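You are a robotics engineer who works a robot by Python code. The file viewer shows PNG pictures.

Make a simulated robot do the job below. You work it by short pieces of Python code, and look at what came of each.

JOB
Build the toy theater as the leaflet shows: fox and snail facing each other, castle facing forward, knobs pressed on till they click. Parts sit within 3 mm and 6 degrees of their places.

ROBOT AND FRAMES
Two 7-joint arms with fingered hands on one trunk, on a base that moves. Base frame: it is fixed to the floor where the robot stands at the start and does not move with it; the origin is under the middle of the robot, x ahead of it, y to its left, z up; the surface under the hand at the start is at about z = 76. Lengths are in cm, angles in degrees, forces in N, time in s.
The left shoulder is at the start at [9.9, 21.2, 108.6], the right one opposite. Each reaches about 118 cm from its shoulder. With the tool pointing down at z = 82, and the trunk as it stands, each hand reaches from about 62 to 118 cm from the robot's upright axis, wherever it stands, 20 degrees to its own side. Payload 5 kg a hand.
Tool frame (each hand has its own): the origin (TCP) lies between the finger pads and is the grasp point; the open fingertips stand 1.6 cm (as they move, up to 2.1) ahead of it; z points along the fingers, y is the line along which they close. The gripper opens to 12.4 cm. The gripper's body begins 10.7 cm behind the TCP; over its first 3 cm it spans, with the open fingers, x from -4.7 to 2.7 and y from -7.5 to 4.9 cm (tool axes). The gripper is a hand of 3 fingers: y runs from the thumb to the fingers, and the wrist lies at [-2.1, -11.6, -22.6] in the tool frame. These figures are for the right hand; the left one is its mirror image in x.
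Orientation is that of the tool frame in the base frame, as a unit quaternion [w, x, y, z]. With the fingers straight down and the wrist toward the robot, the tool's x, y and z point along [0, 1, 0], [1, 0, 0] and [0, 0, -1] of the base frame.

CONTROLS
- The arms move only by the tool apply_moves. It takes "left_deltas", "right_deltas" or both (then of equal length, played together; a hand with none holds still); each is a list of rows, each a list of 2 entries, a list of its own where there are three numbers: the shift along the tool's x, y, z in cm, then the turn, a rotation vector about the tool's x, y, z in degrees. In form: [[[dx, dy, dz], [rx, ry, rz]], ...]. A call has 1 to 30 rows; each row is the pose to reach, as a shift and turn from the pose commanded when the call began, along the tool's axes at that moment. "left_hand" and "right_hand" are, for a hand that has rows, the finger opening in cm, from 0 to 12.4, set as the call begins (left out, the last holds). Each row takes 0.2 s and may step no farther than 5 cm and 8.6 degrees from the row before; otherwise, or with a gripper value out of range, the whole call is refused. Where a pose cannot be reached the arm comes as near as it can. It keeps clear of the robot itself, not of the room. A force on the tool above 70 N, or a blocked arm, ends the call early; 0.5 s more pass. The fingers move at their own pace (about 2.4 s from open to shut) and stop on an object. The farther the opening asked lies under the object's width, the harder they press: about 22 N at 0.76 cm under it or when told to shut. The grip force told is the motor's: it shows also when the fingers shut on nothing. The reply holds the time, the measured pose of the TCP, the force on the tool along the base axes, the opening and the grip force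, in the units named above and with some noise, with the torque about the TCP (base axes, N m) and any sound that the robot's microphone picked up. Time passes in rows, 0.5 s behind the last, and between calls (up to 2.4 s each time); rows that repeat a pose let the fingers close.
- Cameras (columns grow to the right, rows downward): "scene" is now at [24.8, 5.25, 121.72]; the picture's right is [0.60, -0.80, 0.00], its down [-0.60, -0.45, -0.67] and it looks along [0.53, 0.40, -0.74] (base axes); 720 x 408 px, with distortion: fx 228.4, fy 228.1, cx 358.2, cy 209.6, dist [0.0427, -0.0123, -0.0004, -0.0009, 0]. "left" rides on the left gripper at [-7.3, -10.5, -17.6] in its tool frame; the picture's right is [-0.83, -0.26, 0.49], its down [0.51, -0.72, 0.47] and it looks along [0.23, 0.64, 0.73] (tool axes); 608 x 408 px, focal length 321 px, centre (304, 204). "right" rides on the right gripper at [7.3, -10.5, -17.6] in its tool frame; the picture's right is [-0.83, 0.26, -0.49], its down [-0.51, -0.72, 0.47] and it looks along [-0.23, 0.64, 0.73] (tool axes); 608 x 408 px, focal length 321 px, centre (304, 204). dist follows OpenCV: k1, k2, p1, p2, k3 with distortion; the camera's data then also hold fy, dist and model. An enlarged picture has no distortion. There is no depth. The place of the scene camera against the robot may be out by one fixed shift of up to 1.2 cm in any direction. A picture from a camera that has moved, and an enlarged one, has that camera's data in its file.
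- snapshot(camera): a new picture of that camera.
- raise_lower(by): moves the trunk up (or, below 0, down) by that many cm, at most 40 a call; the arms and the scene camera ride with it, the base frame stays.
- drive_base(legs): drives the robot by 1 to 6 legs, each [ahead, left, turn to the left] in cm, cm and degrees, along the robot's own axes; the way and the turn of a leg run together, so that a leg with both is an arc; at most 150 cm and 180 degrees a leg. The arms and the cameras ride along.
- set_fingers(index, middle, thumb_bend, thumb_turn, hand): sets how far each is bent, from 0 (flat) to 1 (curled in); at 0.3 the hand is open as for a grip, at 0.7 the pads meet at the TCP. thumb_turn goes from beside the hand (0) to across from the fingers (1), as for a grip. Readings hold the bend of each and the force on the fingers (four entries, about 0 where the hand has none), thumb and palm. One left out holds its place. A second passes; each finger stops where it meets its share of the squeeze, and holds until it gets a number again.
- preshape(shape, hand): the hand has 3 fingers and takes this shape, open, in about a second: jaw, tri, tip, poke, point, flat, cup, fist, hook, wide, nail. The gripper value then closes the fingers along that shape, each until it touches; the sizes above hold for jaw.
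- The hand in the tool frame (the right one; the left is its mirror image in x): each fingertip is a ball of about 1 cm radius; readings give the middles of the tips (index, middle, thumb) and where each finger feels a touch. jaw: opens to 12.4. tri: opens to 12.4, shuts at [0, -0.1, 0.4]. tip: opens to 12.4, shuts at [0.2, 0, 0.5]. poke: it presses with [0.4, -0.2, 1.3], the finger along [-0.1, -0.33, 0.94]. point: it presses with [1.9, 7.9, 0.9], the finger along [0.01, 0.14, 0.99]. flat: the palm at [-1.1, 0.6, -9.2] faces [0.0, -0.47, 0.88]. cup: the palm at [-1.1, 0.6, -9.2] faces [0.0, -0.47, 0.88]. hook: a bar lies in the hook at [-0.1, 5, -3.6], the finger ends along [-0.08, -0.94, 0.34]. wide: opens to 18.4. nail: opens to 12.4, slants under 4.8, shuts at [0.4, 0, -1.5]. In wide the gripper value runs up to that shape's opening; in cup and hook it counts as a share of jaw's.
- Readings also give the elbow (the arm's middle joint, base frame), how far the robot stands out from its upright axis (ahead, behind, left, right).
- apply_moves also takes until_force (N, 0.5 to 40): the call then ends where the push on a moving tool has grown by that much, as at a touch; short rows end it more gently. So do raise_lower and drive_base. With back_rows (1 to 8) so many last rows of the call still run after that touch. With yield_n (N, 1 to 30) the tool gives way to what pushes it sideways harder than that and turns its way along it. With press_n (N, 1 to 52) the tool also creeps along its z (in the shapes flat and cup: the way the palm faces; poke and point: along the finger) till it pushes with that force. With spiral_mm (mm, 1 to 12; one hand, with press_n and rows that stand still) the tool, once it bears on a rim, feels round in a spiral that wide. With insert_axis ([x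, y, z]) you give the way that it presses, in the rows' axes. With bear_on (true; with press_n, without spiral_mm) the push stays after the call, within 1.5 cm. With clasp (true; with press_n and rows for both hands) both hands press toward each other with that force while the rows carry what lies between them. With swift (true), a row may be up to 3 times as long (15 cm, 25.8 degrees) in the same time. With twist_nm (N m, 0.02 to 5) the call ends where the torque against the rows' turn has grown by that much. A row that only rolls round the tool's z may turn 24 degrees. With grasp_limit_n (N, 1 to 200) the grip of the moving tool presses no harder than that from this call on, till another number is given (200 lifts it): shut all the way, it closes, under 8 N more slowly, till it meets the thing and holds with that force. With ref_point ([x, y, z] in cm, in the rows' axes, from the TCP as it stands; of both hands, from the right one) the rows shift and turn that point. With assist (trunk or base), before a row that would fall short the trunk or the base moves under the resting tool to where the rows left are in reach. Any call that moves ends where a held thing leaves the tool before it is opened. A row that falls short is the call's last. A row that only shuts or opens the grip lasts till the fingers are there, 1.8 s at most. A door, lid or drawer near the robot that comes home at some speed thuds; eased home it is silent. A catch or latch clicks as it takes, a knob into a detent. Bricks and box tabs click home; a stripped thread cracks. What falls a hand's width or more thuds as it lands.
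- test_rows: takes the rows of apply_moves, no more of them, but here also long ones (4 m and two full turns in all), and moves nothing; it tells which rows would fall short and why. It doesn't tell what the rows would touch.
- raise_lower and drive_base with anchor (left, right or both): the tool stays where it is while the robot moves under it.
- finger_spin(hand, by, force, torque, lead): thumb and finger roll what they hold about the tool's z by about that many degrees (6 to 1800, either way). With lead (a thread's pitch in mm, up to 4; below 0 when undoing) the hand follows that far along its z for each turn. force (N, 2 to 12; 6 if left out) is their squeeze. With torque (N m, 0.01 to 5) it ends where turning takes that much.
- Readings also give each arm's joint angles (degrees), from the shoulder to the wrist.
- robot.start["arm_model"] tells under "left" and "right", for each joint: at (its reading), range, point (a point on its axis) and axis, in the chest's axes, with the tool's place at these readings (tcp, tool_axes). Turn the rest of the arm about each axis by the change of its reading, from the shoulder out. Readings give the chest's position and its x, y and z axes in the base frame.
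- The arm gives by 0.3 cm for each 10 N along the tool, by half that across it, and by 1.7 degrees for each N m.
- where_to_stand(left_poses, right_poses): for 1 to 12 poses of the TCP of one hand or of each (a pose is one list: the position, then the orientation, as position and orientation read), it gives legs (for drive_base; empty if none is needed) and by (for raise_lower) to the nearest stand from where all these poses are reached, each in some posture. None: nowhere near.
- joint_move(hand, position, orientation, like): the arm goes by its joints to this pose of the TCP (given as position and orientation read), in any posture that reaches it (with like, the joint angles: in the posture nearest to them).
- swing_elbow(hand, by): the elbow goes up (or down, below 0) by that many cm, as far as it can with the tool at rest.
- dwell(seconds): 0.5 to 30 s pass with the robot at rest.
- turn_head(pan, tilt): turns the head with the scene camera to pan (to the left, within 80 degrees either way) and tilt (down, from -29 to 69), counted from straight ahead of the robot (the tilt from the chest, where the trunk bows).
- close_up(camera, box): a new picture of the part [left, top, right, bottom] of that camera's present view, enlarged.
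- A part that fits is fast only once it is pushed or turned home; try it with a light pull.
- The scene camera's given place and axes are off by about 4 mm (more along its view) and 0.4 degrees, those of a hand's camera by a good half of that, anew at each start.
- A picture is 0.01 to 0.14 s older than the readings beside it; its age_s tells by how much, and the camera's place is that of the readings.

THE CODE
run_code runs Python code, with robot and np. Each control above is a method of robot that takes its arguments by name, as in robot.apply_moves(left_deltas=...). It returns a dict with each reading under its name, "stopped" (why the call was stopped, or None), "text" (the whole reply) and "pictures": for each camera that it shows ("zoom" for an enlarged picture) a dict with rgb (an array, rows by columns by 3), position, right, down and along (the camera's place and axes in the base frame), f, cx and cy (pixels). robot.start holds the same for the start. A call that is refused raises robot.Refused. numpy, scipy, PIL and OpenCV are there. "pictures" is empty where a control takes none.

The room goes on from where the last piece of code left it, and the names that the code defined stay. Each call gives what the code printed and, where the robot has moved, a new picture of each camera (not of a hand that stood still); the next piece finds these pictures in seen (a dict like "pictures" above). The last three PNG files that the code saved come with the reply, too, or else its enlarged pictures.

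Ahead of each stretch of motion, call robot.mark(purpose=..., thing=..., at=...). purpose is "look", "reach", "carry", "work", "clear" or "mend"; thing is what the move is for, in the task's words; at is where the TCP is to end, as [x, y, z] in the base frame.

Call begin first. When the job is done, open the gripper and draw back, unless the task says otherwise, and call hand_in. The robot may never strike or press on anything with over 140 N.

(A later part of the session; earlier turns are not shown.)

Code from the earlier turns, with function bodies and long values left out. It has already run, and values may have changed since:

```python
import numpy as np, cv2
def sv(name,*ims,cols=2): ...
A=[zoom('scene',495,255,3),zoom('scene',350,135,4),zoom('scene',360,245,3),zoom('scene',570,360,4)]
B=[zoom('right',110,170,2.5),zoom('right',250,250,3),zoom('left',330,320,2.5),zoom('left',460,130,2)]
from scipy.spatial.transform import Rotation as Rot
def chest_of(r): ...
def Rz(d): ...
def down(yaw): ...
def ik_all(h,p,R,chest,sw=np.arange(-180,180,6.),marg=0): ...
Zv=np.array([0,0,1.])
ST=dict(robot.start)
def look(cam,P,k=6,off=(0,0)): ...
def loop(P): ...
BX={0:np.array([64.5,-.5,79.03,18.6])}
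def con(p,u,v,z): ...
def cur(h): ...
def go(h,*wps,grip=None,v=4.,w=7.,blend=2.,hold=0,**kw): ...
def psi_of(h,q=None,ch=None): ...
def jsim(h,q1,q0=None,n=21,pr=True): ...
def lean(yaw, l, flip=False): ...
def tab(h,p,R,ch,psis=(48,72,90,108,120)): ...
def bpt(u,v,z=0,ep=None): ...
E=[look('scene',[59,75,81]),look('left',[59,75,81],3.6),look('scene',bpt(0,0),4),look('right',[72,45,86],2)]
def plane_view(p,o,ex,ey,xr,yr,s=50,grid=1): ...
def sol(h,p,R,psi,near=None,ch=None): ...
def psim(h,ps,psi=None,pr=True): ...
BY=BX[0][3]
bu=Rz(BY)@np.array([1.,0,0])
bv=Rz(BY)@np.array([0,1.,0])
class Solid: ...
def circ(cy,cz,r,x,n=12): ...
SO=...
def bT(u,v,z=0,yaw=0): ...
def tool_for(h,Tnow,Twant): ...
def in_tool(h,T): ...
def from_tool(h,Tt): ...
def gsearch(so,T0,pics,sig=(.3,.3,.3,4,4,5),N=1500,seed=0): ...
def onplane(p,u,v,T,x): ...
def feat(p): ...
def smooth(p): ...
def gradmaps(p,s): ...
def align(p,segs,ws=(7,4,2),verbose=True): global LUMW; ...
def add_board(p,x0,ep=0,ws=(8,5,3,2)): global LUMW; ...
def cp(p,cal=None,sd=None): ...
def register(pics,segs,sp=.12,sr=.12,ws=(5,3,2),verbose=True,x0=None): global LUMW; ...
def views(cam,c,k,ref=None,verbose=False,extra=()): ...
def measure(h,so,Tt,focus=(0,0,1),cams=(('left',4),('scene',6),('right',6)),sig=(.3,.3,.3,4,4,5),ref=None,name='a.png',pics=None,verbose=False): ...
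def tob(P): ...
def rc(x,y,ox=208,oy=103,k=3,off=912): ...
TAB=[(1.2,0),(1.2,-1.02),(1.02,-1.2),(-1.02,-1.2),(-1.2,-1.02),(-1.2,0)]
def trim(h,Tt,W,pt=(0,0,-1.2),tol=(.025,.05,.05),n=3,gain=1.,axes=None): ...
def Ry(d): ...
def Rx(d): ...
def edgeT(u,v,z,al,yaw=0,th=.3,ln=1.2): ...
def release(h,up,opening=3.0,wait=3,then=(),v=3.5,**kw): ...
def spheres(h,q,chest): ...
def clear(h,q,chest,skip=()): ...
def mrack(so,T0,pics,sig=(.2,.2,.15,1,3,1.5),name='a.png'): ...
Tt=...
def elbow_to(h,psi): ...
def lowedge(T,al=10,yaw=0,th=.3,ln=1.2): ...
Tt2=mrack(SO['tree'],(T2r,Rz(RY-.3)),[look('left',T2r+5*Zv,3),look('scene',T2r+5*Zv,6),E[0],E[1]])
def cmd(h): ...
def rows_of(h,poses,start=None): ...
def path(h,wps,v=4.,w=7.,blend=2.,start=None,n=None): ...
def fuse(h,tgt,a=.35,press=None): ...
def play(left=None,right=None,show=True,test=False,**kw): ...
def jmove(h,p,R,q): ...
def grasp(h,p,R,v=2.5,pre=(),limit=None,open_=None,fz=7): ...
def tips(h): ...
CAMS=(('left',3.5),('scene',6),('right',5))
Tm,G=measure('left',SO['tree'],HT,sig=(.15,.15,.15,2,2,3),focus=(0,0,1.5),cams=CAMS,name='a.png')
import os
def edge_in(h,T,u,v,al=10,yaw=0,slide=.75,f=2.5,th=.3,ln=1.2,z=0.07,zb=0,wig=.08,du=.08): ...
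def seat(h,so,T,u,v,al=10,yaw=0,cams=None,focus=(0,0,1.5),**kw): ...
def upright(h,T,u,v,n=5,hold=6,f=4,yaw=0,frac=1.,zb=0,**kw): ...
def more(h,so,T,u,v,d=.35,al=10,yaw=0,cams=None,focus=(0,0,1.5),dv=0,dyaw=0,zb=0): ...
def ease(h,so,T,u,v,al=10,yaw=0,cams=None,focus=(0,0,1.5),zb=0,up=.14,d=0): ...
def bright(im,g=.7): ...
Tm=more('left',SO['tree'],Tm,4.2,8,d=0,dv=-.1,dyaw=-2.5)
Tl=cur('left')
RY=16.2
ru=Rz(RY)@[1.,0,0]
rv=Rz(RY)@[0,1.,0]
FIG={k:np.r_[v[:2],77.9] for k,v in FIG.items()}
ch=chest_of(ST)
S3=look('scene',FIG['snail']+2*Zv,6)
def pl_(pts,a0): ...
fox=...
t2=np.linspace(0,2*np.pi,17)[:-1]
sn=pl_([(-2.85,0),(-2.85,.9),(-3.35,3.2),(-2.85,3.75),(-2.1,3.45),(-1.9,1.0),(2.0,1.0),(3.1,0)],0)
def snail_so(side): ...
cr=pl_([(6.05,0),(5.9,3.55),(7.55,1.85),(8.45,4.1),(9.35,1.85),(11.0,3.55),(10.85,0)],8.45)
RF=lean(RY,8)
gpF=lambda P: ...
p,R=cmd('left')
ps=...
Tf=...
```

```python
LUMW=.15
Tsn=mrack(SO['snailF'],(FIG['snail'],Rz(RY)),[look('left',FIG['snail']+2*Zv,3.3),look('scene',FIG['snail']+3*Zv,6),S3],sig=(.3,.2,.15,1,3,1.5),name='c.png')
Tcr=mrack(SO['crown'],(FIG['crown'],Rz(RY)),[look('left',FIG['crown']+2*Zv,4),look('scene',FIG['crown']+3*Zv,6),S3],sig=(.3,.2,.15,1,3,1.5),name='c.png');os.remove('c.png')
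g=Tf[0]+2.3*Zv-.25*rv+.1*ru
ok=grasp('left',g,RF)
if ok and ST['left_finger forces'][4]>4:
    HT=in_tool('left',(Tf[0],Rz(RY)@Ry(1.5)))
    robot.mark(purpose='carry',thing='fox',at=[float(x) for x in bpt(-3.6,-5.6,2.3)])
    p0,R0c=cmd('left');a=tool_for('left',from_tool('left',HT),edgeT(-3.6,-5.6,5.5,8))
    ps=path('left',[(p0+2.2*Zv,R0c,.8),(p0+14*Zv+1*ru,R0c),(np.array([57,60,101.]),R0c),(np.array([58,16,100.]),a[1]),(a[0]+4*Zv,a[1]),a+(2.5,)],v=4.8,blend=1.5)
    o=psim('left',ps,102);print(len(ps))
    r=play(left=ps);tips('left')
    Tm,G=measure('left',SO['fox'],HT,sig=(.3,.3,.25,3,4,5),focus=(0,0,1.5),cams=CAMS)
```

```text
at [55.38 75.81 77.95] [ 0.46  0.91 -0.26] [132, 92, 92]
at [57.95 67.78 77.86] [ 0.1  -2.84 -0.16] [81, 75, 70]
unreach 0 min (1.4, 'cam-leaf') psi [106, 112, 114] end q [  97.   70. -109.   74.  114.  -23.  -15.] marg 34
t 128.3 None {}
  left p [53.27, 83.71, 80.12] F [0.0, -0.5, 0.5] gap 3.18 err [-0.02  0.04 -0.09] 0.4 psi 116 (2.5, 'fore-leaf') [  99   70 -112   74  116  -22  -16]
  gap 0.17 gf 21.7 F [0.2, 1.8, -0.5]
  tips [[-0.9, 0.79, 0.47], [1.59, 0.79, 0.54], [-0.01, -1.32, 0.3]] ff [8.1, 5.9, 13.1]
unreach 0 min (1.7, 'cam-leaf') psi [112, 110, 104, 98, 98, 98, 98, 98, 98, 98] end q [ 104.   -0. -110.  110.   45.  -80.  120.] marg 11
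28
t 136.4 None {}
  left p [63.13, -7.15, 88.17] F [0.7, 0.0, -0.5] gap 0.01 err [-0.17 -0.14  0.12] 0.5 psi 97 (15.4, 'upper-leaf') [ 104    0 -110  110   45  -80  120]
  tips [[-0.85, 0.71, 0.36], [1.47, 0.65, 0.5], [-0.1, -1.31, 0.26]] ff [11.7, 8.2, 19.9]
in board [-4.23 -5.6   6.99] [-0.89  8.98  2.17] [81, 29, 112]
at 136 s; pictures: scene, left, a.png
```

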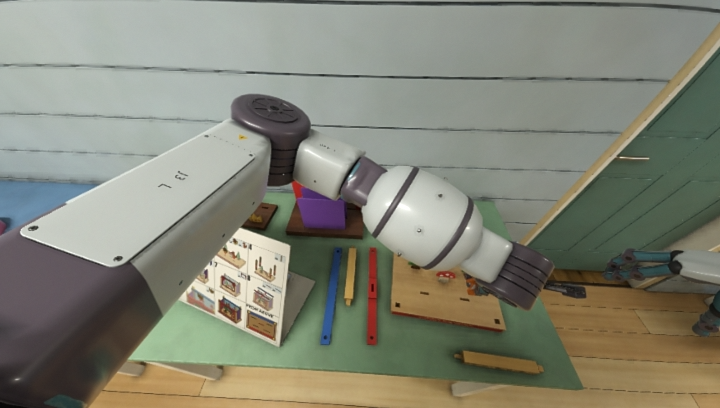

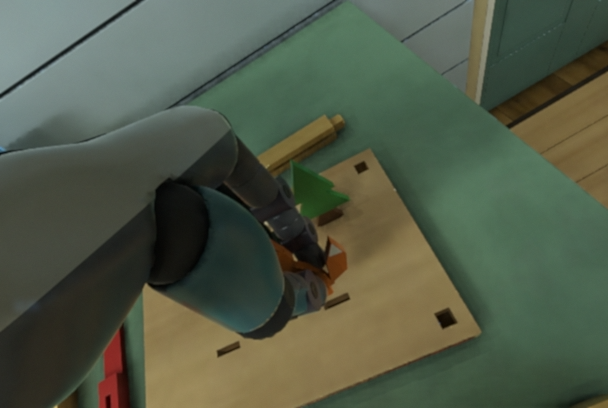

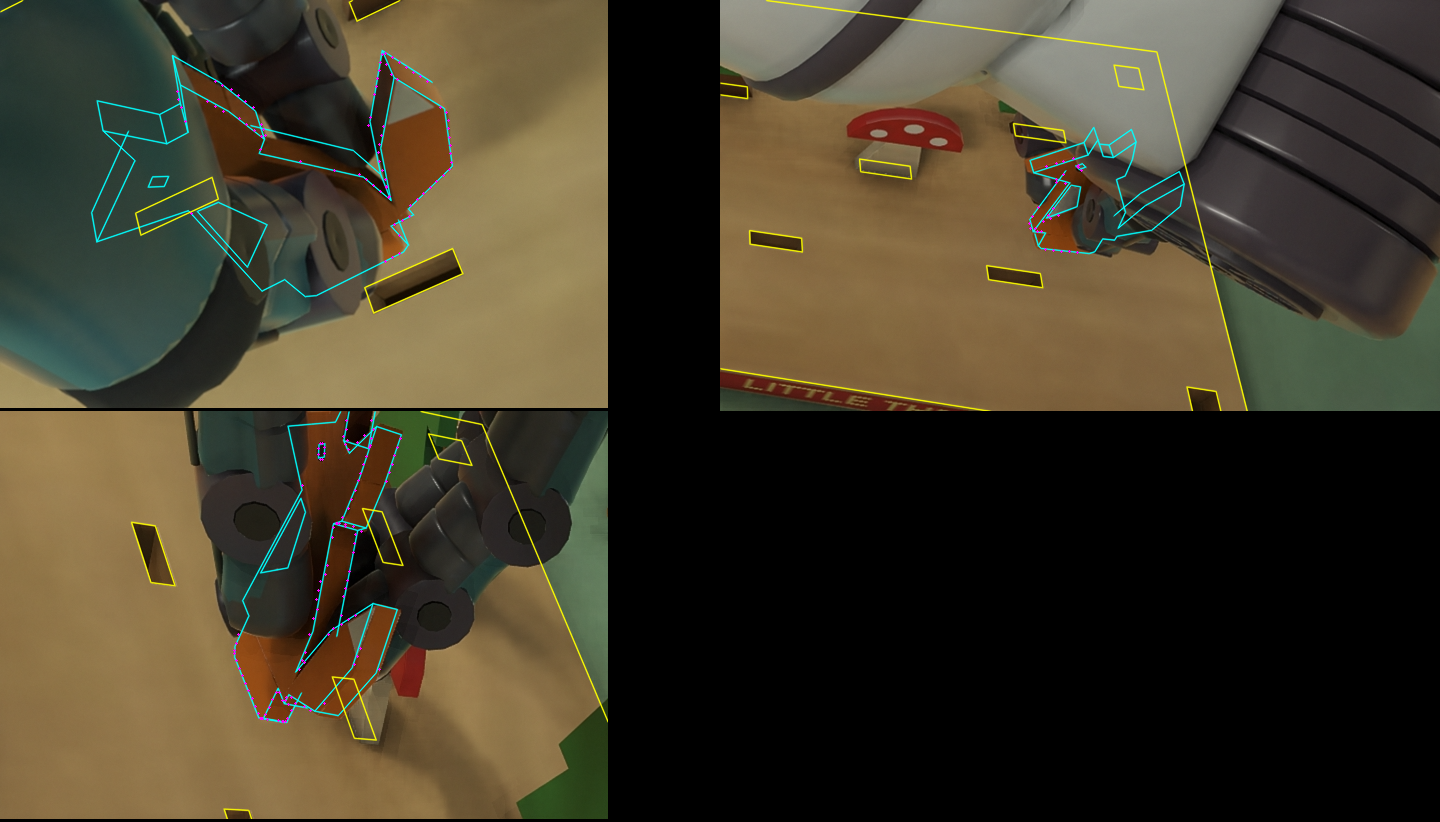

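```python
def edge_in(h,T,u,v,al=10,yaw=0,slide=.75,f=2.2,th=.3,ln=1.2,z=0.07,zb=0,wig=.08,du=.1,tw=2.):
    HT=in_tool(h,T);s=np.sign(al)
    W=edgeT(u+du*s,v,zb+z,al,yaw,th,ln);p,R=tool_for(h,T,W);piv=lowedge(W,al,yaw,th,ln)
    ps=[(p+.1*Zv,R),(p,R),(p+wig*bv,R),(p-wig*bv,R)]+[(p+bu*x*s,R) for x in np.linspace(.12,slide,4)]
    ps+=[(piv+Rz(a)@(p-piv)+bu*slide*s,Rz(a)@R) for a in (tw,tw*.3,-tw,-tw*.3,0)]
    r=play(**{h:ps},press_n=f);tips(h);return HT
def hover(h,so,T,u,v,al,yaw=0,z=.45,cams=None,focus=(0,0,1.5),sp=2.):
    HT=in_tool(h,T);a=tool_for(h,T,edgeT(u,v,z,al,yaw))
    go(h,(a[0]+1.2*Zv,a[1],sp),a+(.8,),blend=1,hold=1);tips(h)
    T,G=measure(h,so,HT,sig=(.15,.15,.15,2,2,3),focus=focus,cams=cams or CAMS);print('low edge',tob(lowedge(T,al,yaw)));return T
Tm=hover('left',SO['fox'],Tm,-3.6,-5.6,8)
le=tob(lowedge(Tm))
if abs(le[0]+3.6)<.4 and abs(le[1]+5.6)<.4 and 0.1<le[2]<.8: Tm=seat('left',SO['fox'],Tm,-3.6,-5.6,al=8,slide=.45)
```

```text
t 137.7 None {}
  left p [63.47, -7.0, 82.99] F [-0.6, -0.4, 0.6] gap 0.08 err [-0.11  0.05  0.12] 0.3 psi 98 (12.9, 'upper-leaf') [ 101   -1 -114  107   40  -77  119]
  tips [[-1.0, 0.67, 0.43], [1.47, 0.65, 0.5], [-0.1, -1.31, 0.26]] ff [11.3, 8.8, 20.3]
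in board [-3.74 -5.52  1.79] [0.35 7.67 1.46] [84, 18, 105]
low edge [-3.6  -5.51  0.56]
t 140.6 None {}
  left p [63.91, -6.93, 82.19] F [-0.5, 0.0, 0.5] gap 0.13 err [-0.12 -0.04 -0.31] 0.2 psi 97 (12.0, 'fore-leaf') [ 100    0 -114  106   40  -75  117]
  tips [[-0.94, 0.79, 0.4], [1.47, 0.65, 0.5], [-0.1, -1.31, 0.26]] ff [12.2, 9.2, 22.3]
in board [-3.33 -5.61  0.95] [ 0.48 11.52  0.76] [90, 15, 109]
low edge [-3.27 -5.6  -0.29]
t 143.3 None {'left_mean force': [-1.2, 0.41, 0.59]}
  left p [63.45, -7.1, 81.42] F [-2.9, -0.1, 2.7] gap 0.13 err [ 0.1   0.03 -0.9 ] 0.3 psi 98 (10.6, 'upper-leaf') [  99   -2 -118  108   27  -82  124]
  tips [[-0.94, 0.79, 0.4], [1.47, 0.65, 0.5], [-0.1, -1.31, 0.26]] ff [11.8, 9.1, 23.2]
in board [-3.52 -5.74  0.06] [-0.07  1.56 -0.14] [81, 0, 96]
at 143 s; pictures: scene, left, a.png
```

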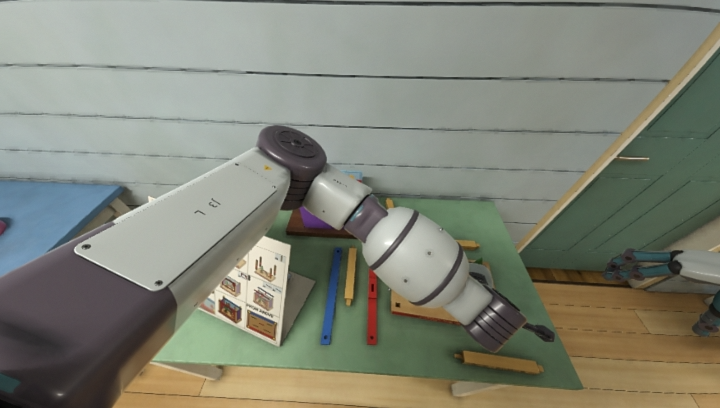

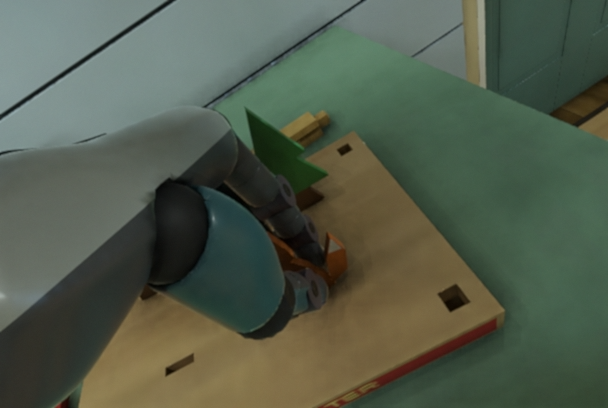

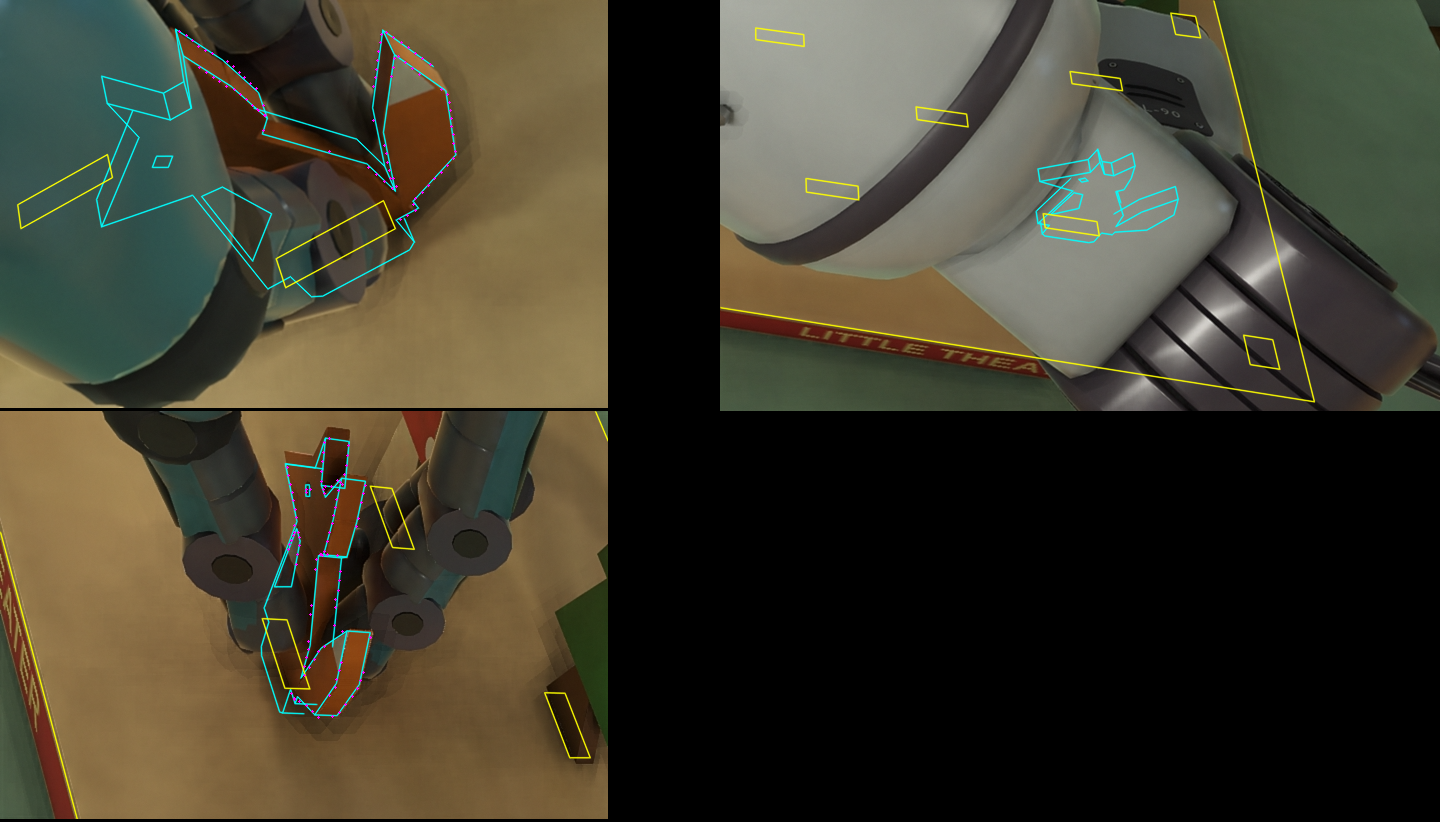

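```python
gS=Tsn[0]+3.1*Zv-.1*ru-.0*rv
RS=lean(RY,0,1)
p,R=cmd('left');PS={}
for sg in (1,-1):
    ps=path('left',[(p+8*Zv,R,2.5),(np.array([60,14,99.]),down(BY+sg*15)),(np.array([57,50,101.]),down(RY+sg*100)),(gS+15*Zv,down(RY+sg*180))],v=4.8,w=8,blend=1.5)
    print(sg,len(ps));o=psim('left',ps);PS[sg]=ps
    print([np.round(x[1][4:]).astype(int).tolist() if x else None for x in o[::3]])
    print(play(left=ps[::2]+[ps[-1]],test=True)[:300])
```

```text
1 30
unreach 0 min (5.5, 'tip-panels') psi [98, 98, 98, 98, 98, 98, 98, 100, 116, 116] end q [ 117.   45. -121.   60.  -69.  106.    5.] marg 1
[[27, -82, 123], [33, -86, 121], [44, -94, 122], [53, -101, 126], [60, -107, 138], [67, -111, 149], [74, -114, 157], [82, -114, 168], [-80, 103, -4], [-72, 105, 2]]
every row is in reach
left fingertips at the last pose, as now bent (base frame): [[54.1, 76.5, 95.4], [55.0, 74.1, 95.3], [56.4, 76.2, 95.5]]
-1 31
unreach 0 min (5.5, 'tip-panels') psi [98, 98, 98, 98, 98, 98, 98, 98, 98, 98, 118] end q [ 118.   44. -124.   60.  -67.  106.    4.] marg 2
[[27, -82, 123], [33, -85, 120], [38, -82, 106], [44, -69, 81], [62, -47, 37], [100, -44, -23], [124, -61, -67], [128, -82, -96], [123, -100, -122], [110, -112, -150], [-67, 106, 4]]
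every row is in reach
left fingertips at the last pose, as now bent (base frame): [[54.1, 76.5, 95.4], [55.0, 74.1, 95.3], [56.4, 76.2, 95.5]]
at 143 s; pictures: scene
```

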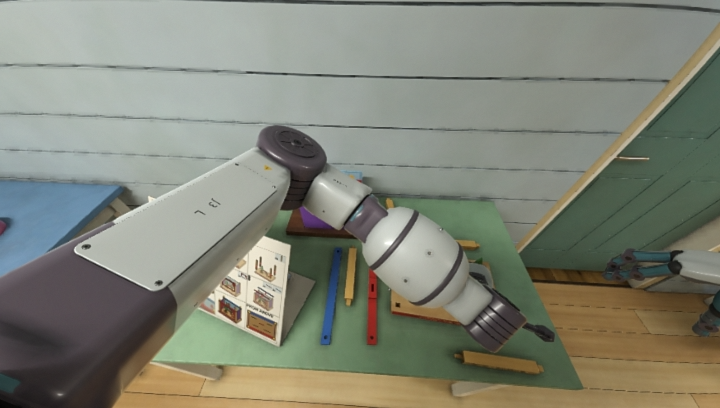

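```python
ch=chest_of(ST)
def lst(h,p,R,psis=(80,92,104,116,128)):
    for psi,q in ik_all(h,p,R,ch,sw=np.array(psis,float)):
        if q[1]<90: print('  ',psi,np.round(q).astype(int),clear(h,q,ch))
for l in (0,-12,12):
    print('lean',l);lst('left',gS,lean(RY,l,1))
print('slot');lst('left',bpt(-3.6,5.6,3.1),down(BY),(92,104))
q=[x for _,x in ik_all('left',gS+17*Zv,RS,ch,sw=np.array([112.])) if x[5]>0 and x[1]<90][0]
q0=sol('left',np.array([60,2,97.]),down(BY),100);print(np.round(q0),np.round(q));o=jsim('left',q,q0)
```

```text
lean 0
   80.0 [  83   40  -70   48 -107  115    0] (1.1, 'fore-leaf')
   92.0 [ 89  41 -85  48 -95 110   1] (3.2, 'fore-leaf')
   104.0 [  95   41 -100   48  -84  105    1] (5.1, 'fore-leaf')
   116.0 [ 101   40 -115   48  -74  100    0] (6.0, 'wrist-wall')
   128.0 [ 106   37 -129   48  -63   95   -1] (6.0, 'wrist-wall')
lean -12
   92.0 [  88   41  -86   53 -103  110   11] (2.9, 'fore-leaf')
   92.0 [  88   41  -86   53   77 -110 -169] (2.9, 'fore-leaf')
   104.0 [  95   41 -101   53  -92  105   12] (5.1, 'fore-leaf')
   104.0 [  95   41 -101   53   88 -105 -168] (5.1, 'fore-leaf')
   116.0 [ 101   39 -116   53  -81   99   12] (6.5, 'wrist-wall')
   116.0 [ 101   39 -116   53   99  -99 -168] (6.5, 'wrist-wall')
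   128.0 [ 107   36 -130   53  -71   94   10] (6.5, 'wrist-wall')
   128.0 [ 107   36 -130   53  109  -94 -170] (6.5, 'wrist-wall')
lean 12
   92.0 [ 89  40 -84  40 -88 111 -10] (3.1, 'fore-leaf')
   92.0 [  89   40  -84   40   92 -111  170] (3.1, 'fore-leaf')
   104.0 [ 94  40 -98  40 -77 107 -10] (4.6, 'fore-leaf')
   104.0 [  94   40  -98   40  103 -107  170] (4.6, 'fore-leaf')
   116.0 [  99   39 -113   40  -67  103  -12] (5.6, 'wrist-wall')
   116.0 [  99   39 -113   40  114 -103  168] (5.6, 'wrist-wall')
   128.0 [ 103   37 -127   40  -56   99  -14] (5.6, 'wrist-wall')
   128.0 [ 103   37 -127   40  124  -99  166] (5.6, 'wrist-wall')
slot
   92.0 [  95   10 -113  117 -149   90  -65] (5.9, 'fore-leaf')
   92.0 [  95   10 -113  117   31  -90  115] (5.9, 'fore-leaf')
   104.0 [ 104    5 -121  117 -144   84  -56] (11.0, 'fore-leaf')
   104.0 [ 104    5 -121  117   36  -84  124] (11.0, 'fore-leaf')
[ 112.    7. -106.  123.   49.  -92.  117.] [ 116.   46. -117.   60.  -71.  109.    6.]
min (-1.1, 'tip-panels') [[60.0, 2.0, 97.0], [77.0, 0.8, 100.9], [85.7, 8.3, 104.5], [85.3, 24.2, 100.9], [75.7, 49.4, 95.0], [55.3, 75.8, 98.0]]
at 143 s; pictures: none, as the robot has not moved
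```

```python
RS=lean(RY,-22,1)
gS=Tsn[0]+2.72*Zv-.3*rv-.45*RS[:,2]-.3*RS[:,0]-.1*ru
lst('left',gS,RS,(92,104,116))
ps=path('left',[(p+8*Zv,R,2.5),(np.array([60,14,99.]),down(BY-25)),(np.array([57,50,100.]),Rz(-105)@lean(RY,8)),(gS-12*RS[:,2],RS)],v=4.8,w=8,blend=1.5)
print(len(ps));o=psim('left',ps,104);print([np.round(x[1][4:]).astype(int).tolist() if x else None for x in o[::2]],o[-1])
print(play(left=ps[::2]+[ps[-1]],test=True)[:100])
```

```text
92.0 [  88   40  -86   56 -109  112   19] (2.4, 'fore-leaf')
   92.0 [  88   40  -86   56   71 -112 -161] (2.4, 'fore-leaf')
   104.0 [  95   39 -102   56  -98  107   20] (4.9, 'fore-leaf')
   104.0 [  95   39 -102   56   82 -107 -160] (4.9, 'fore-leaf')
   116.0 [ 101   37 -116   56  -88  101   20] (6.9, 'wrist-wall')
   116.0 [ 101   37 -116   56   92 -101 -160] (6.9, 'wrist-wall')
30
unreach 0 min (3.9, 'tip-panels') psi [102, 102, 102, 102, 102, 98, 98, 98, 98, 102] end q [ 105.   42. -105.   69.   89. -113. -152.] marg 1
[[29, -81, 126], [33, -83, 125], [35, -81, 118], [38, -75, 103], [44, -66, 85], [54, -50, 58], [78, -40, 18], [104, -47, -23], [121, -59, -53], [128, -74, -75], [126, -88, -90], [120, -100, -104], [111, -109, -119], [101, -113, -135], [92, -113, -150]] (np.float64(104.0), array([ 105.17,   42.27, -105.44,   68.6 ,   89.17, -113.15, -152.16]), (7.4, 'wrist-wall'))
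every row is in reach
left fingertips at the last pose, as now bent (base frame): [[55.4, 72.0, 92.1
at 143 s; pictures: scene
```

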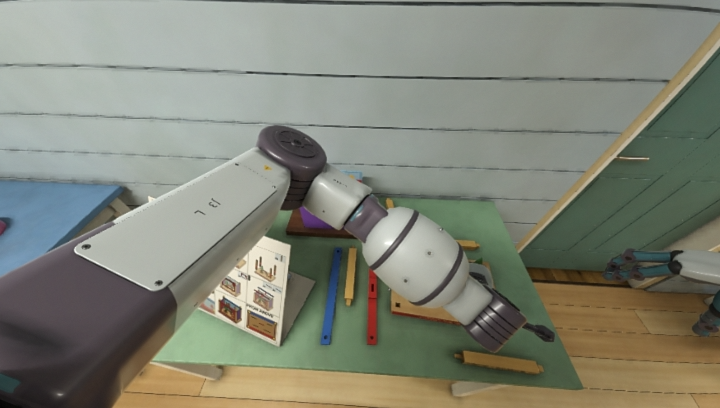

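```python
robot.mark(purpose='clear',thing='fox',at=[62,-2,92])
r=play(left=[(p,R)]*3+ps[:5],left_hand=2.8,show=False)
robot.mark(purpose='reach',thing='snail',at=[float(x) for x in gS])
r=play(left=ps[5:])
Tsn2=mrack(SO['snailB'],Tsn,[look('left',Tsn[0]+2*Zv,3.3),look('scene',Tsn[0]+3*Zv,6)],sig=(.15,.15,.1,1,3,1.5))
sv('b.png',look('scene',bpt(0,0,3),4.5),look('right',bpt(0,0,4),3))
```

```text
t 152.0 None {}
  left p [56.59, 71.32, 92.28] F [-0.2, 0.0, 0.2] gap 2.82 err [-0.01  0.04 -0.05] 0.3 psi 117 (7.2, 'wrist-wall') [ 114   40 -122   68  100 -106 -153]
at [55.53 75.71 78.  ] [ 0.33 -1.74  0.28] [120, 75]
at 152 s; pictures: scene, left, a.png, b.png
```

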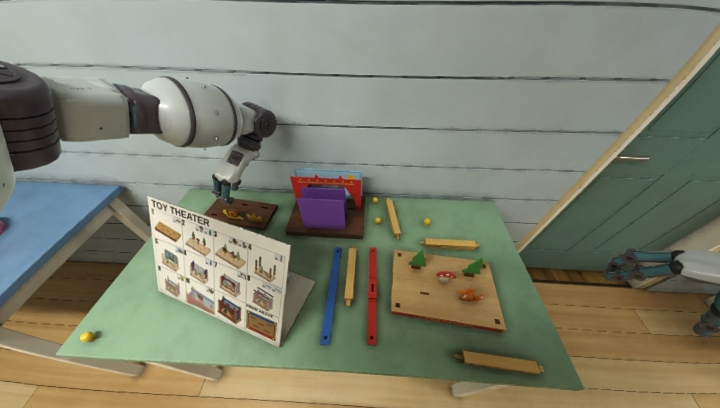

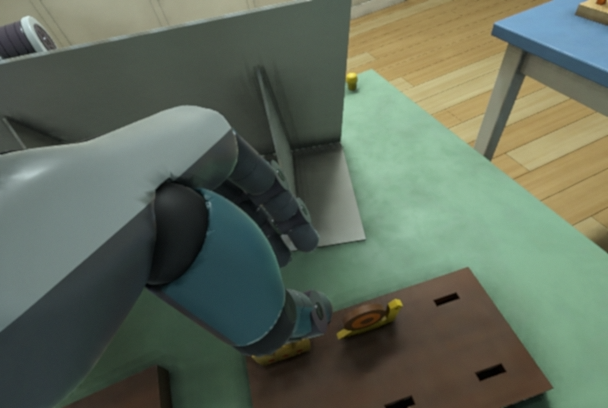

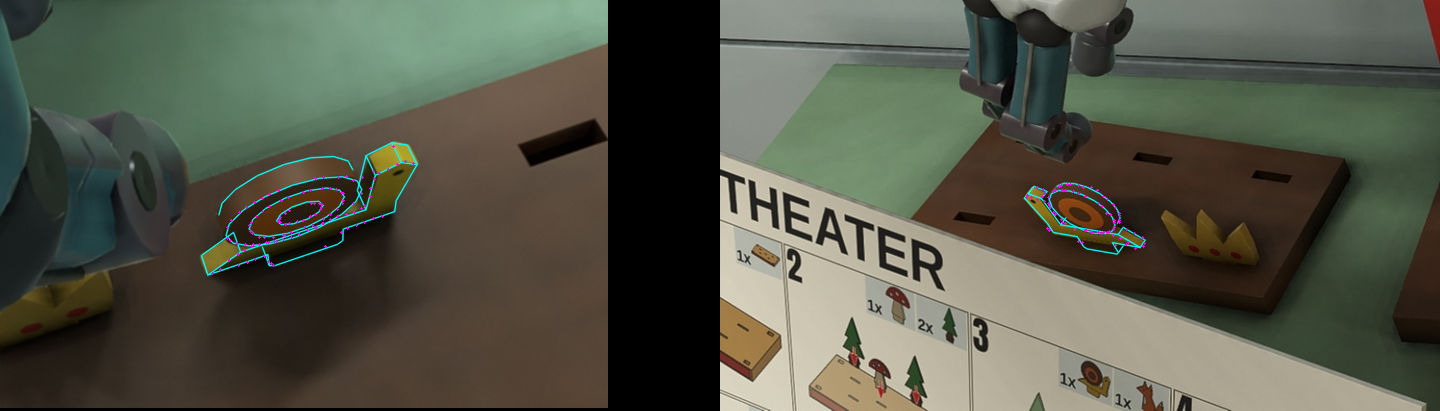

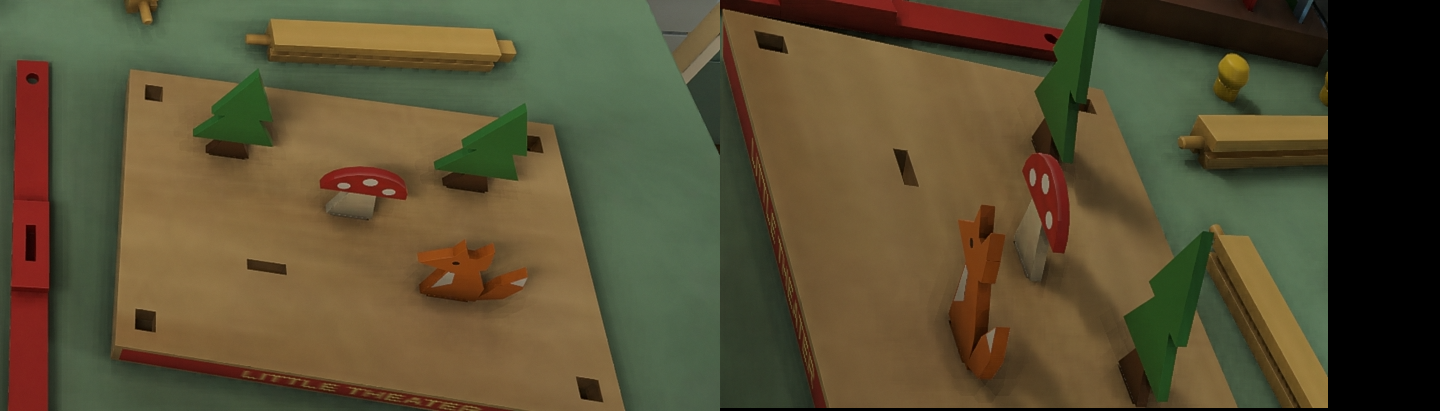

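```python
SO['snail']=Solid([([(-y,z) for y,z in sn]+TAB,-.3,.3),([(.3+2.02*np.cos(a),2.72+2.02*np.sin(a)) for a in t2],-.3,.3)],extra=np.concatenate([circ(.22,2.62,1.42,-.3,14),circ(.13,2.52,.7,-.3,10)]))
Ps=(Tsn[0]+Tsn2[0])/2
gS=Ps+2.72*Zv-.3*rv-.45*RS[:,2]-.3*RS[:,0]-.12*ru
ok=grasp('left',gS,RS)
if ok and ST['left_finger forces'][4]>4:
    HT=in_tool('left',(Ps,Rz(RY+180)@Ry(1.5)))
    robot.mark(purpose='carry',thing='snail',at=[float(x) for x in bpt(-3.6,5.6,3.1)])
    p0,R0c=cmd('left');a=tool_for('left',from_tool('left',HT),edgeT(-3.6,5.6,5.5,8))
    r=play(left=path('left',[(p0+2.2*Zv,R0c,.8),(p0+10*Zv,R0c)],blend=0),show=False)
    ps=path('left',[(np.array([56,66,98.]),Rz(-160)@lean(RY,14)),(np.array([56,48,101.]),Rz(-100)@lean(RY,10)),(np.array([56,14,98.]),Rz(-8)@a[1]),a+(2.5,)],v=4.8,w=8,blend=1.5)
    o=psim('left',ps,108);print(len(ps));print([np.round(x[1][4:]).astype(int).tolist() if x else None for x in o[::3]])
    print(play(left=ps,test=True)[:100])
```

```text
unreach 0 min (6.9, 'wrist-wall') psi [117, 117, 117] end q [ 102.   38. -118.   56.   93. -100. -159.] marg 10
t 157.3 None {}
  left p [55.6, 75.5, 81.33] F [1.0, 0.7, 1.0] gap 2.82 err [ 0.2  -0.04  0.11] 0.3 psi 122 (6.8, 'wrist-wall') [ 104   36 -124   56   98  -98 -159]
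  gap 0.04 gf 21.8 F [-0.1, -0.2, 0.0]
  tips [[-0.77, 1.03, 0.54], [1.55, 1.03, 0.55], [0.04, -1.18, 0.43]] ff [10.3, 7.5, 17.2]
unreach 0 min (5.8, 'tip-panels') psi [112, 108, 108, 108, 108, 110, 114, 106, 104, 104] end q [ 108.   19. -118.  125.   32.  -65.  132.] marg 5
30
[[96, -108, -155], [116, -108, -132], [129, -96, -109], [136, -79, -87], [136, -59, -62], [126, -38, -30], [85, -24, 34], [48, -44, 93], [38, -59, 118], [33, -64, 129]]
every row is in reach
left fingertips at the last pose, as now bent (base frame): [[60.5, 3.4, 88.6]
at 161 s; pictures: scene, left
```

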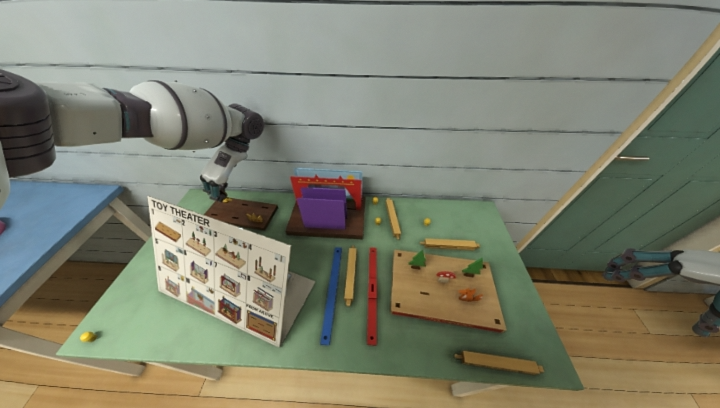

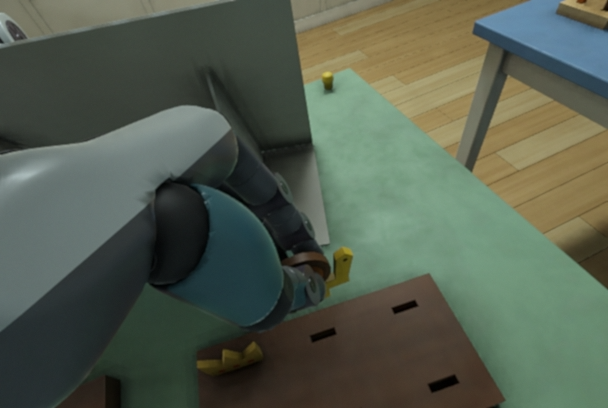

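```python
r=play(left=ps);tips('left')
Tm,G=measure('left',SO['snail'],HT,sig=(.3,.3,.25,3,4,5),focus=(0,0,1.5),cams=CAMS)
HT=in_tool('left',Tm);a=tool_for('left',Tm,bT(-3.6,5.6,0));lst('left',*a,(90,98,106,114))
```

```text
t 167.1 None {}
  left p [59.39, 3.92, 88.94] F [-0.7, -0.1, 0.1] gap 0.01 err [-0.1  -0.04  0.21] 0.2 psi 91 (5.3, 'fore-leaf') [  98   23 -107  125   31  -71  121]
  tips [[-0.88, 0.97, 0.5], [1.53, 0.89, 0.51], [-0.09, -1.04, 0.41]] ff [12.4, 8.1, 20.4]
in board [-4.08  5.6   6.73] [-0.11 10.55  2.96] [92, 62, 113]
   90.0 [  91   22 -113  123   10  -72  123] (-1.2, 'fore-leaf')
   98.0 [  97   19 -120  123   11  -70  131] (0.9, 'fore-leaf')
   106.0 [ 103   16 -126  123   11  -69  138] (3.4, 'fore-leaf')
   114.0 [ 109   11 -131  123   12  -67  146] (6.1, 'fore-leaf')
at 167 s; pictures: scene, left, a.png
```

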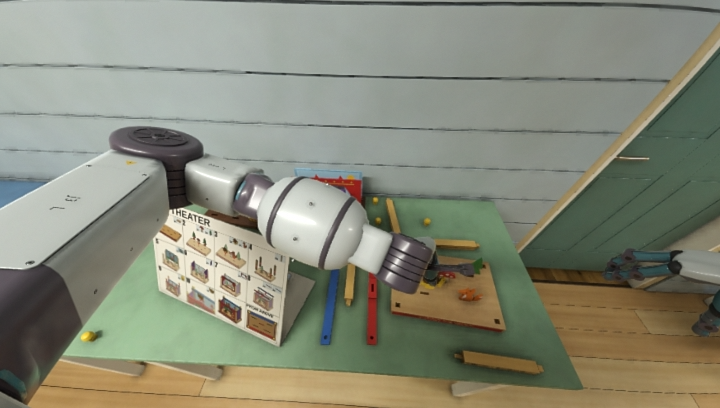

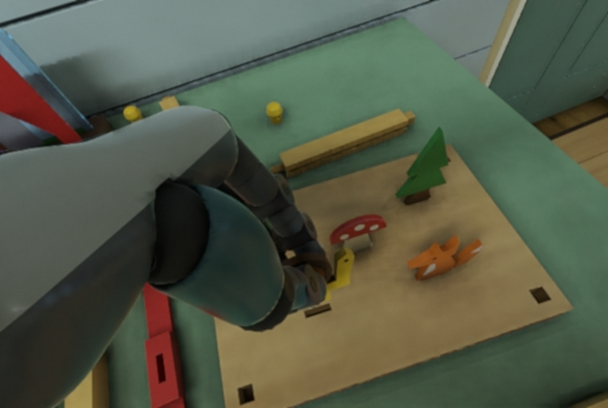

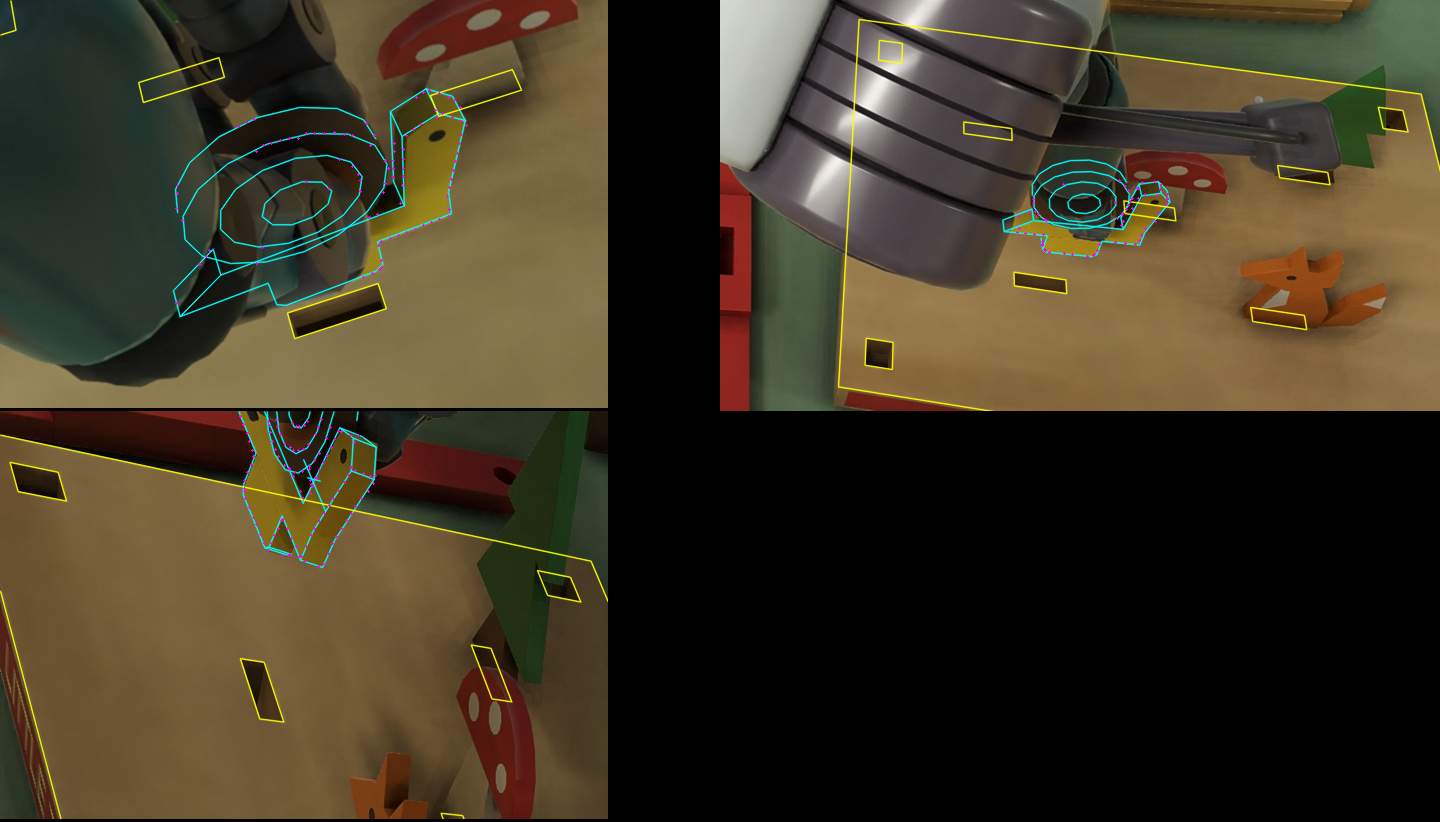

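```python
elbow_to('left',118)
def axis(h,d): d=np.array(d,float);return [float(x) for x in np.round(cmd(h)[1].T@d/np.linalg.norm(d),4)]
def edge_in(h,T,u,v,al=10,yaw=0,slide=.75,f=2.2,th=.3,ln=1.2,z=0.07,zb=0,wig=.08,du=.1,tw=2.):
    HT=in_tool(h,T);s=np.sign(al)
    W=edgeT(u+du*s,v,zb+z,al,yaw,th,ln);p,R=tool_for(h,T,W);piv=lowedge(W,al,yaw,th,ln)
    ps=[(p+.1*Zv,R),(p,R),(p+wig*bv,R),(p-wig*bv,R)]+[(p+bu*x*s,R) for x in np.linspace(.12,slide,4)]
    ps+=[(piv+Rz(a)@(p-piv)+bu*slide*s,Rz(a)@R) for a in (tw,tw*.3,-tw,-tw*.3,0)]
    r=play(**{h:ps},press_n=f,insert_axis=axis(h,-Zv));tips(h);return HT
def upright(h,T,u,v,n=5,hold=6,f=4,yaw=0,frac=1.,zb=0,**kw):
    piv=bpt(u,v,zb);p,R=cmd(h);rv_=Rot.from_matrix(Rz(BX[max(BX)][3]+yaw)@T[1].T).as_rotvec()*frac
    ps=[(piv+Q@(p-piv),Q@R) for Q in [Rot.from_rotvec(rv_*s).as_matrix() for s in np.linspace(0,1,n+1)[1:]]];ps+=[ps[-1]]*hold
    r=play(**{h:ps},press_n=f,insert_axis=axis(h,-Zv),**kw);tips(h);return r
Tm=hover('left',SO['snail'],from_tool('left',HT),-3.6,5.6,8)
le=tob(lowedge(Tm))
if abs(le[0]+3.6)<.4 and abs(le[1]-5.6)<.4 and 0.1<le[2]<.8 and psi_of('left')>108: Tm=seat('left',SO['snail'],Tm,-3.6,5.6,al=8,slide=.5)
```

```text
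t 168.7 stopped None {'left_touch': [[-0.99, 0.38, 0.54], [1.51, 0.19, 0.47], [-0.07, -0.33, 0.42]]}
  left p [59.34, 3.95, 88.94] F [-0.5, -0.2, 0.2] T [-0.02, 0.0, -0.04] gap 0.01 gf 22.0 el [45.7, 46.95, 136.23] q [119.1, 12.0, -128.2, 125.4, 31.4, -58.1, 145.1]
  by 15.9 psi 119
t 170.1 None {}
  left p [59.49, 3.92, 83.85] F [0.1, 0.8, -0.5] gap 0.01 err [-0.11 -0.05 -0.06] 0.5 psi 110 (7.2, 'fore-leaf') [ 109   15 -126  122   24  -61  138]
  tips [[-0.93, 0.97, 0.43], [1.76, 0.93, 0.49], [-0.09, -1.04, 0.41]] ff [13.1, 7.9, 21.2]
in board [-3.8   5.48  1.75] [-0.8   7.65 -0.23] [90, 41, 111]
low edge [-3.66  5.46  0.52]
t 173.0 None {}
  left p [59.98, 4.1, 82.92] F [-0.8, 0.4, 0.2] gap 0.0 err [-0.14 -0.12 -0.48] 0.1 psi 110 (6.8, 'fore-leaf') [ 108   15 -126  121   24  -60  136]
  tips [[-0.93, 1.03, 0.35], [1.7, 0.9, 0.38], [-0.09, -1.04, 0.41]] ff [12.8, 7.9, 21.5]
in board [-3.39  5.59  0.84] [ 0.1   9.7  -0.94] [86, 42, 104]
low edge [-3.29  5.59 -0.39]
t 175.4 None {'left_mean force': [-1.23, -0.61, 0.67]}
  left p [59.54, 4.0, 82.26] F [-1.4, -1.8, 2.9] gap 0.04 err [ 0.11  0.02 -0.74] 0.4 psi 107 (4.2, 'fore-leaf') [ 104   14 -127  123   13  -70  139]
  tips [[-0.93, 1.03, 0.45], [1.51, 0.89, 0.5], [-0.12, -0.98, 0.27]] ff [13.1, 7.6, 23.1]
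in board [-3.54  5.61  0.13] [ 0.39  2.81 -0.61] [93, 36, 101]
at 175 s; pictures: scene, left, a.png
```

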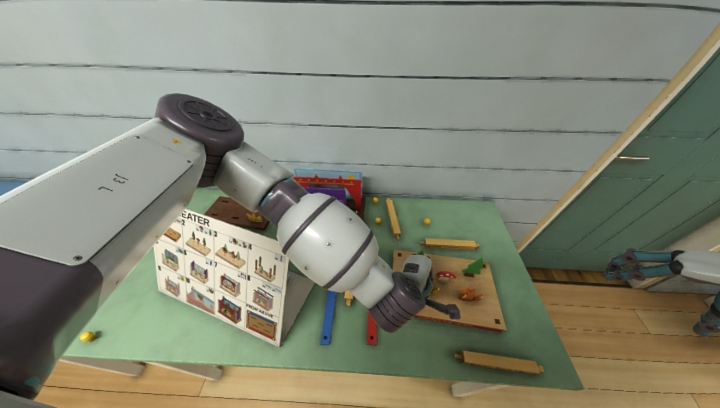

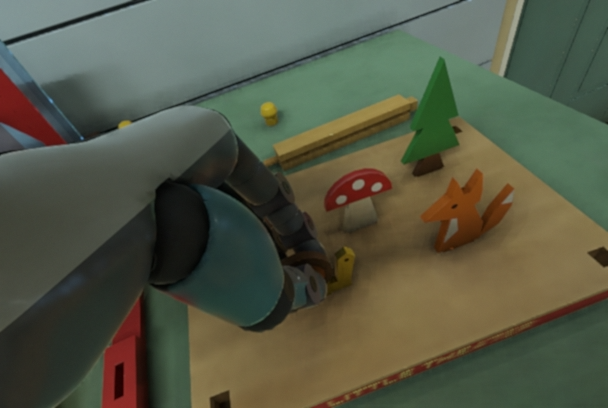

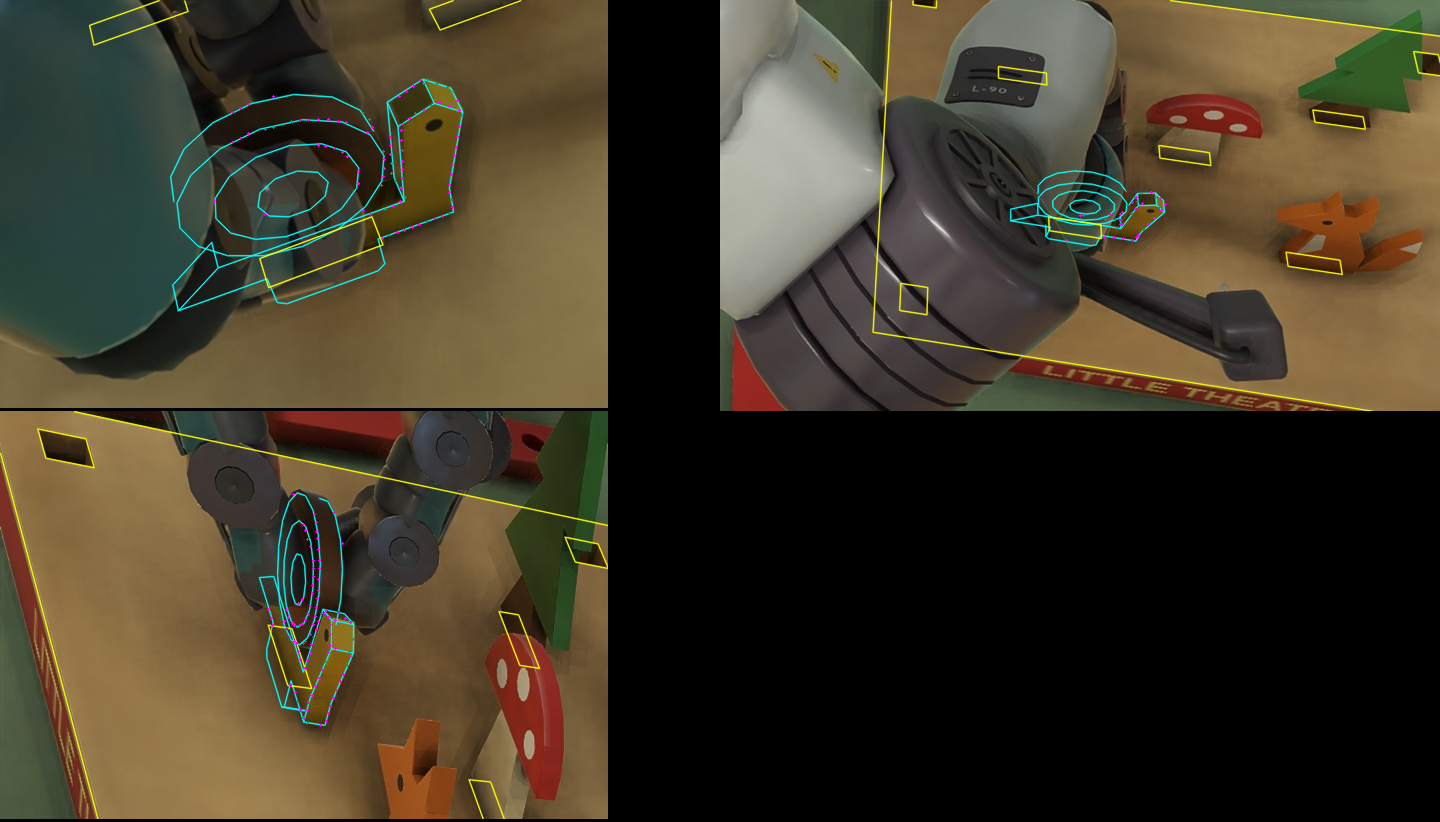

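```python
def post_prisms(w=1.1,L=17.,t=.6,lt=1.5,r=.4,lp=1.9,g=.27,d=.5):
    body=[(-w,-w),(w,-w),(w,-g),(w-d,-g),(w-d,g),(w,g),(w,w),(g,w),(g,w-d),(-g,w-d),(-g,w),(-w,w)]
    a=np.linspace(0,2*np.pi,13)[:-1]
    return [(body,0,L),([(-t,-t),(t,-t),(t,t),(-t,t)],-lt,0),([(r*np.cos(x),r*np.sin(x)) for x in a],L,L+lp)]
def lying(b,a): a=a/np.linalg.norm(a);return np.array(b,float),np.stack([-Zv,np.cross(a,-Zv),a],1)
ZT=75.95
zt=ZT+2.2
PE={'P2':(con(A[0],278,31,zt),con(A[0],490,61,zt)),
    'P4':((con(A[3],129,115,zt)+con(A[3],130,176,zt))/2,(con(A[3],609,255,zt)+con(A[3],637,328,zt))/2),
    'P3':(con(A[2],387,49,zt),con(A[2],344,206,zt)),
    'P1':(con(B[0],286,358,zt),con(B[0],292,67,zt))}
TP={k:lying(np.r_[b[:2],ZT+1.1],a-b) for k,(a,b) in PE.items()}
print({k:np.linalg.norm(a-b) for k,(a,b) in PE.items()})
H=[look('right',TP['P4'][0],6),look('right',TP['P4'][0]+17*TP['P4'][1][:,2],6),look('right',TP['P2'][0],6),look('right',TP['P1'][0]+17*TP['P1'][1][:,2],6)]
so=Solid(post_prisms(),axis=2)
sv('a.png',*[bright(p['rgb']) for p in H])
```

```text
{'P2': np.float64(17.267666802462408), 'P4': np.float64(17.16817386767567), 'P3': np.float64(17.089424132111915), 'P1': np.float64(17.08360871119492)}
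at 175 s; pictures: a.png
```

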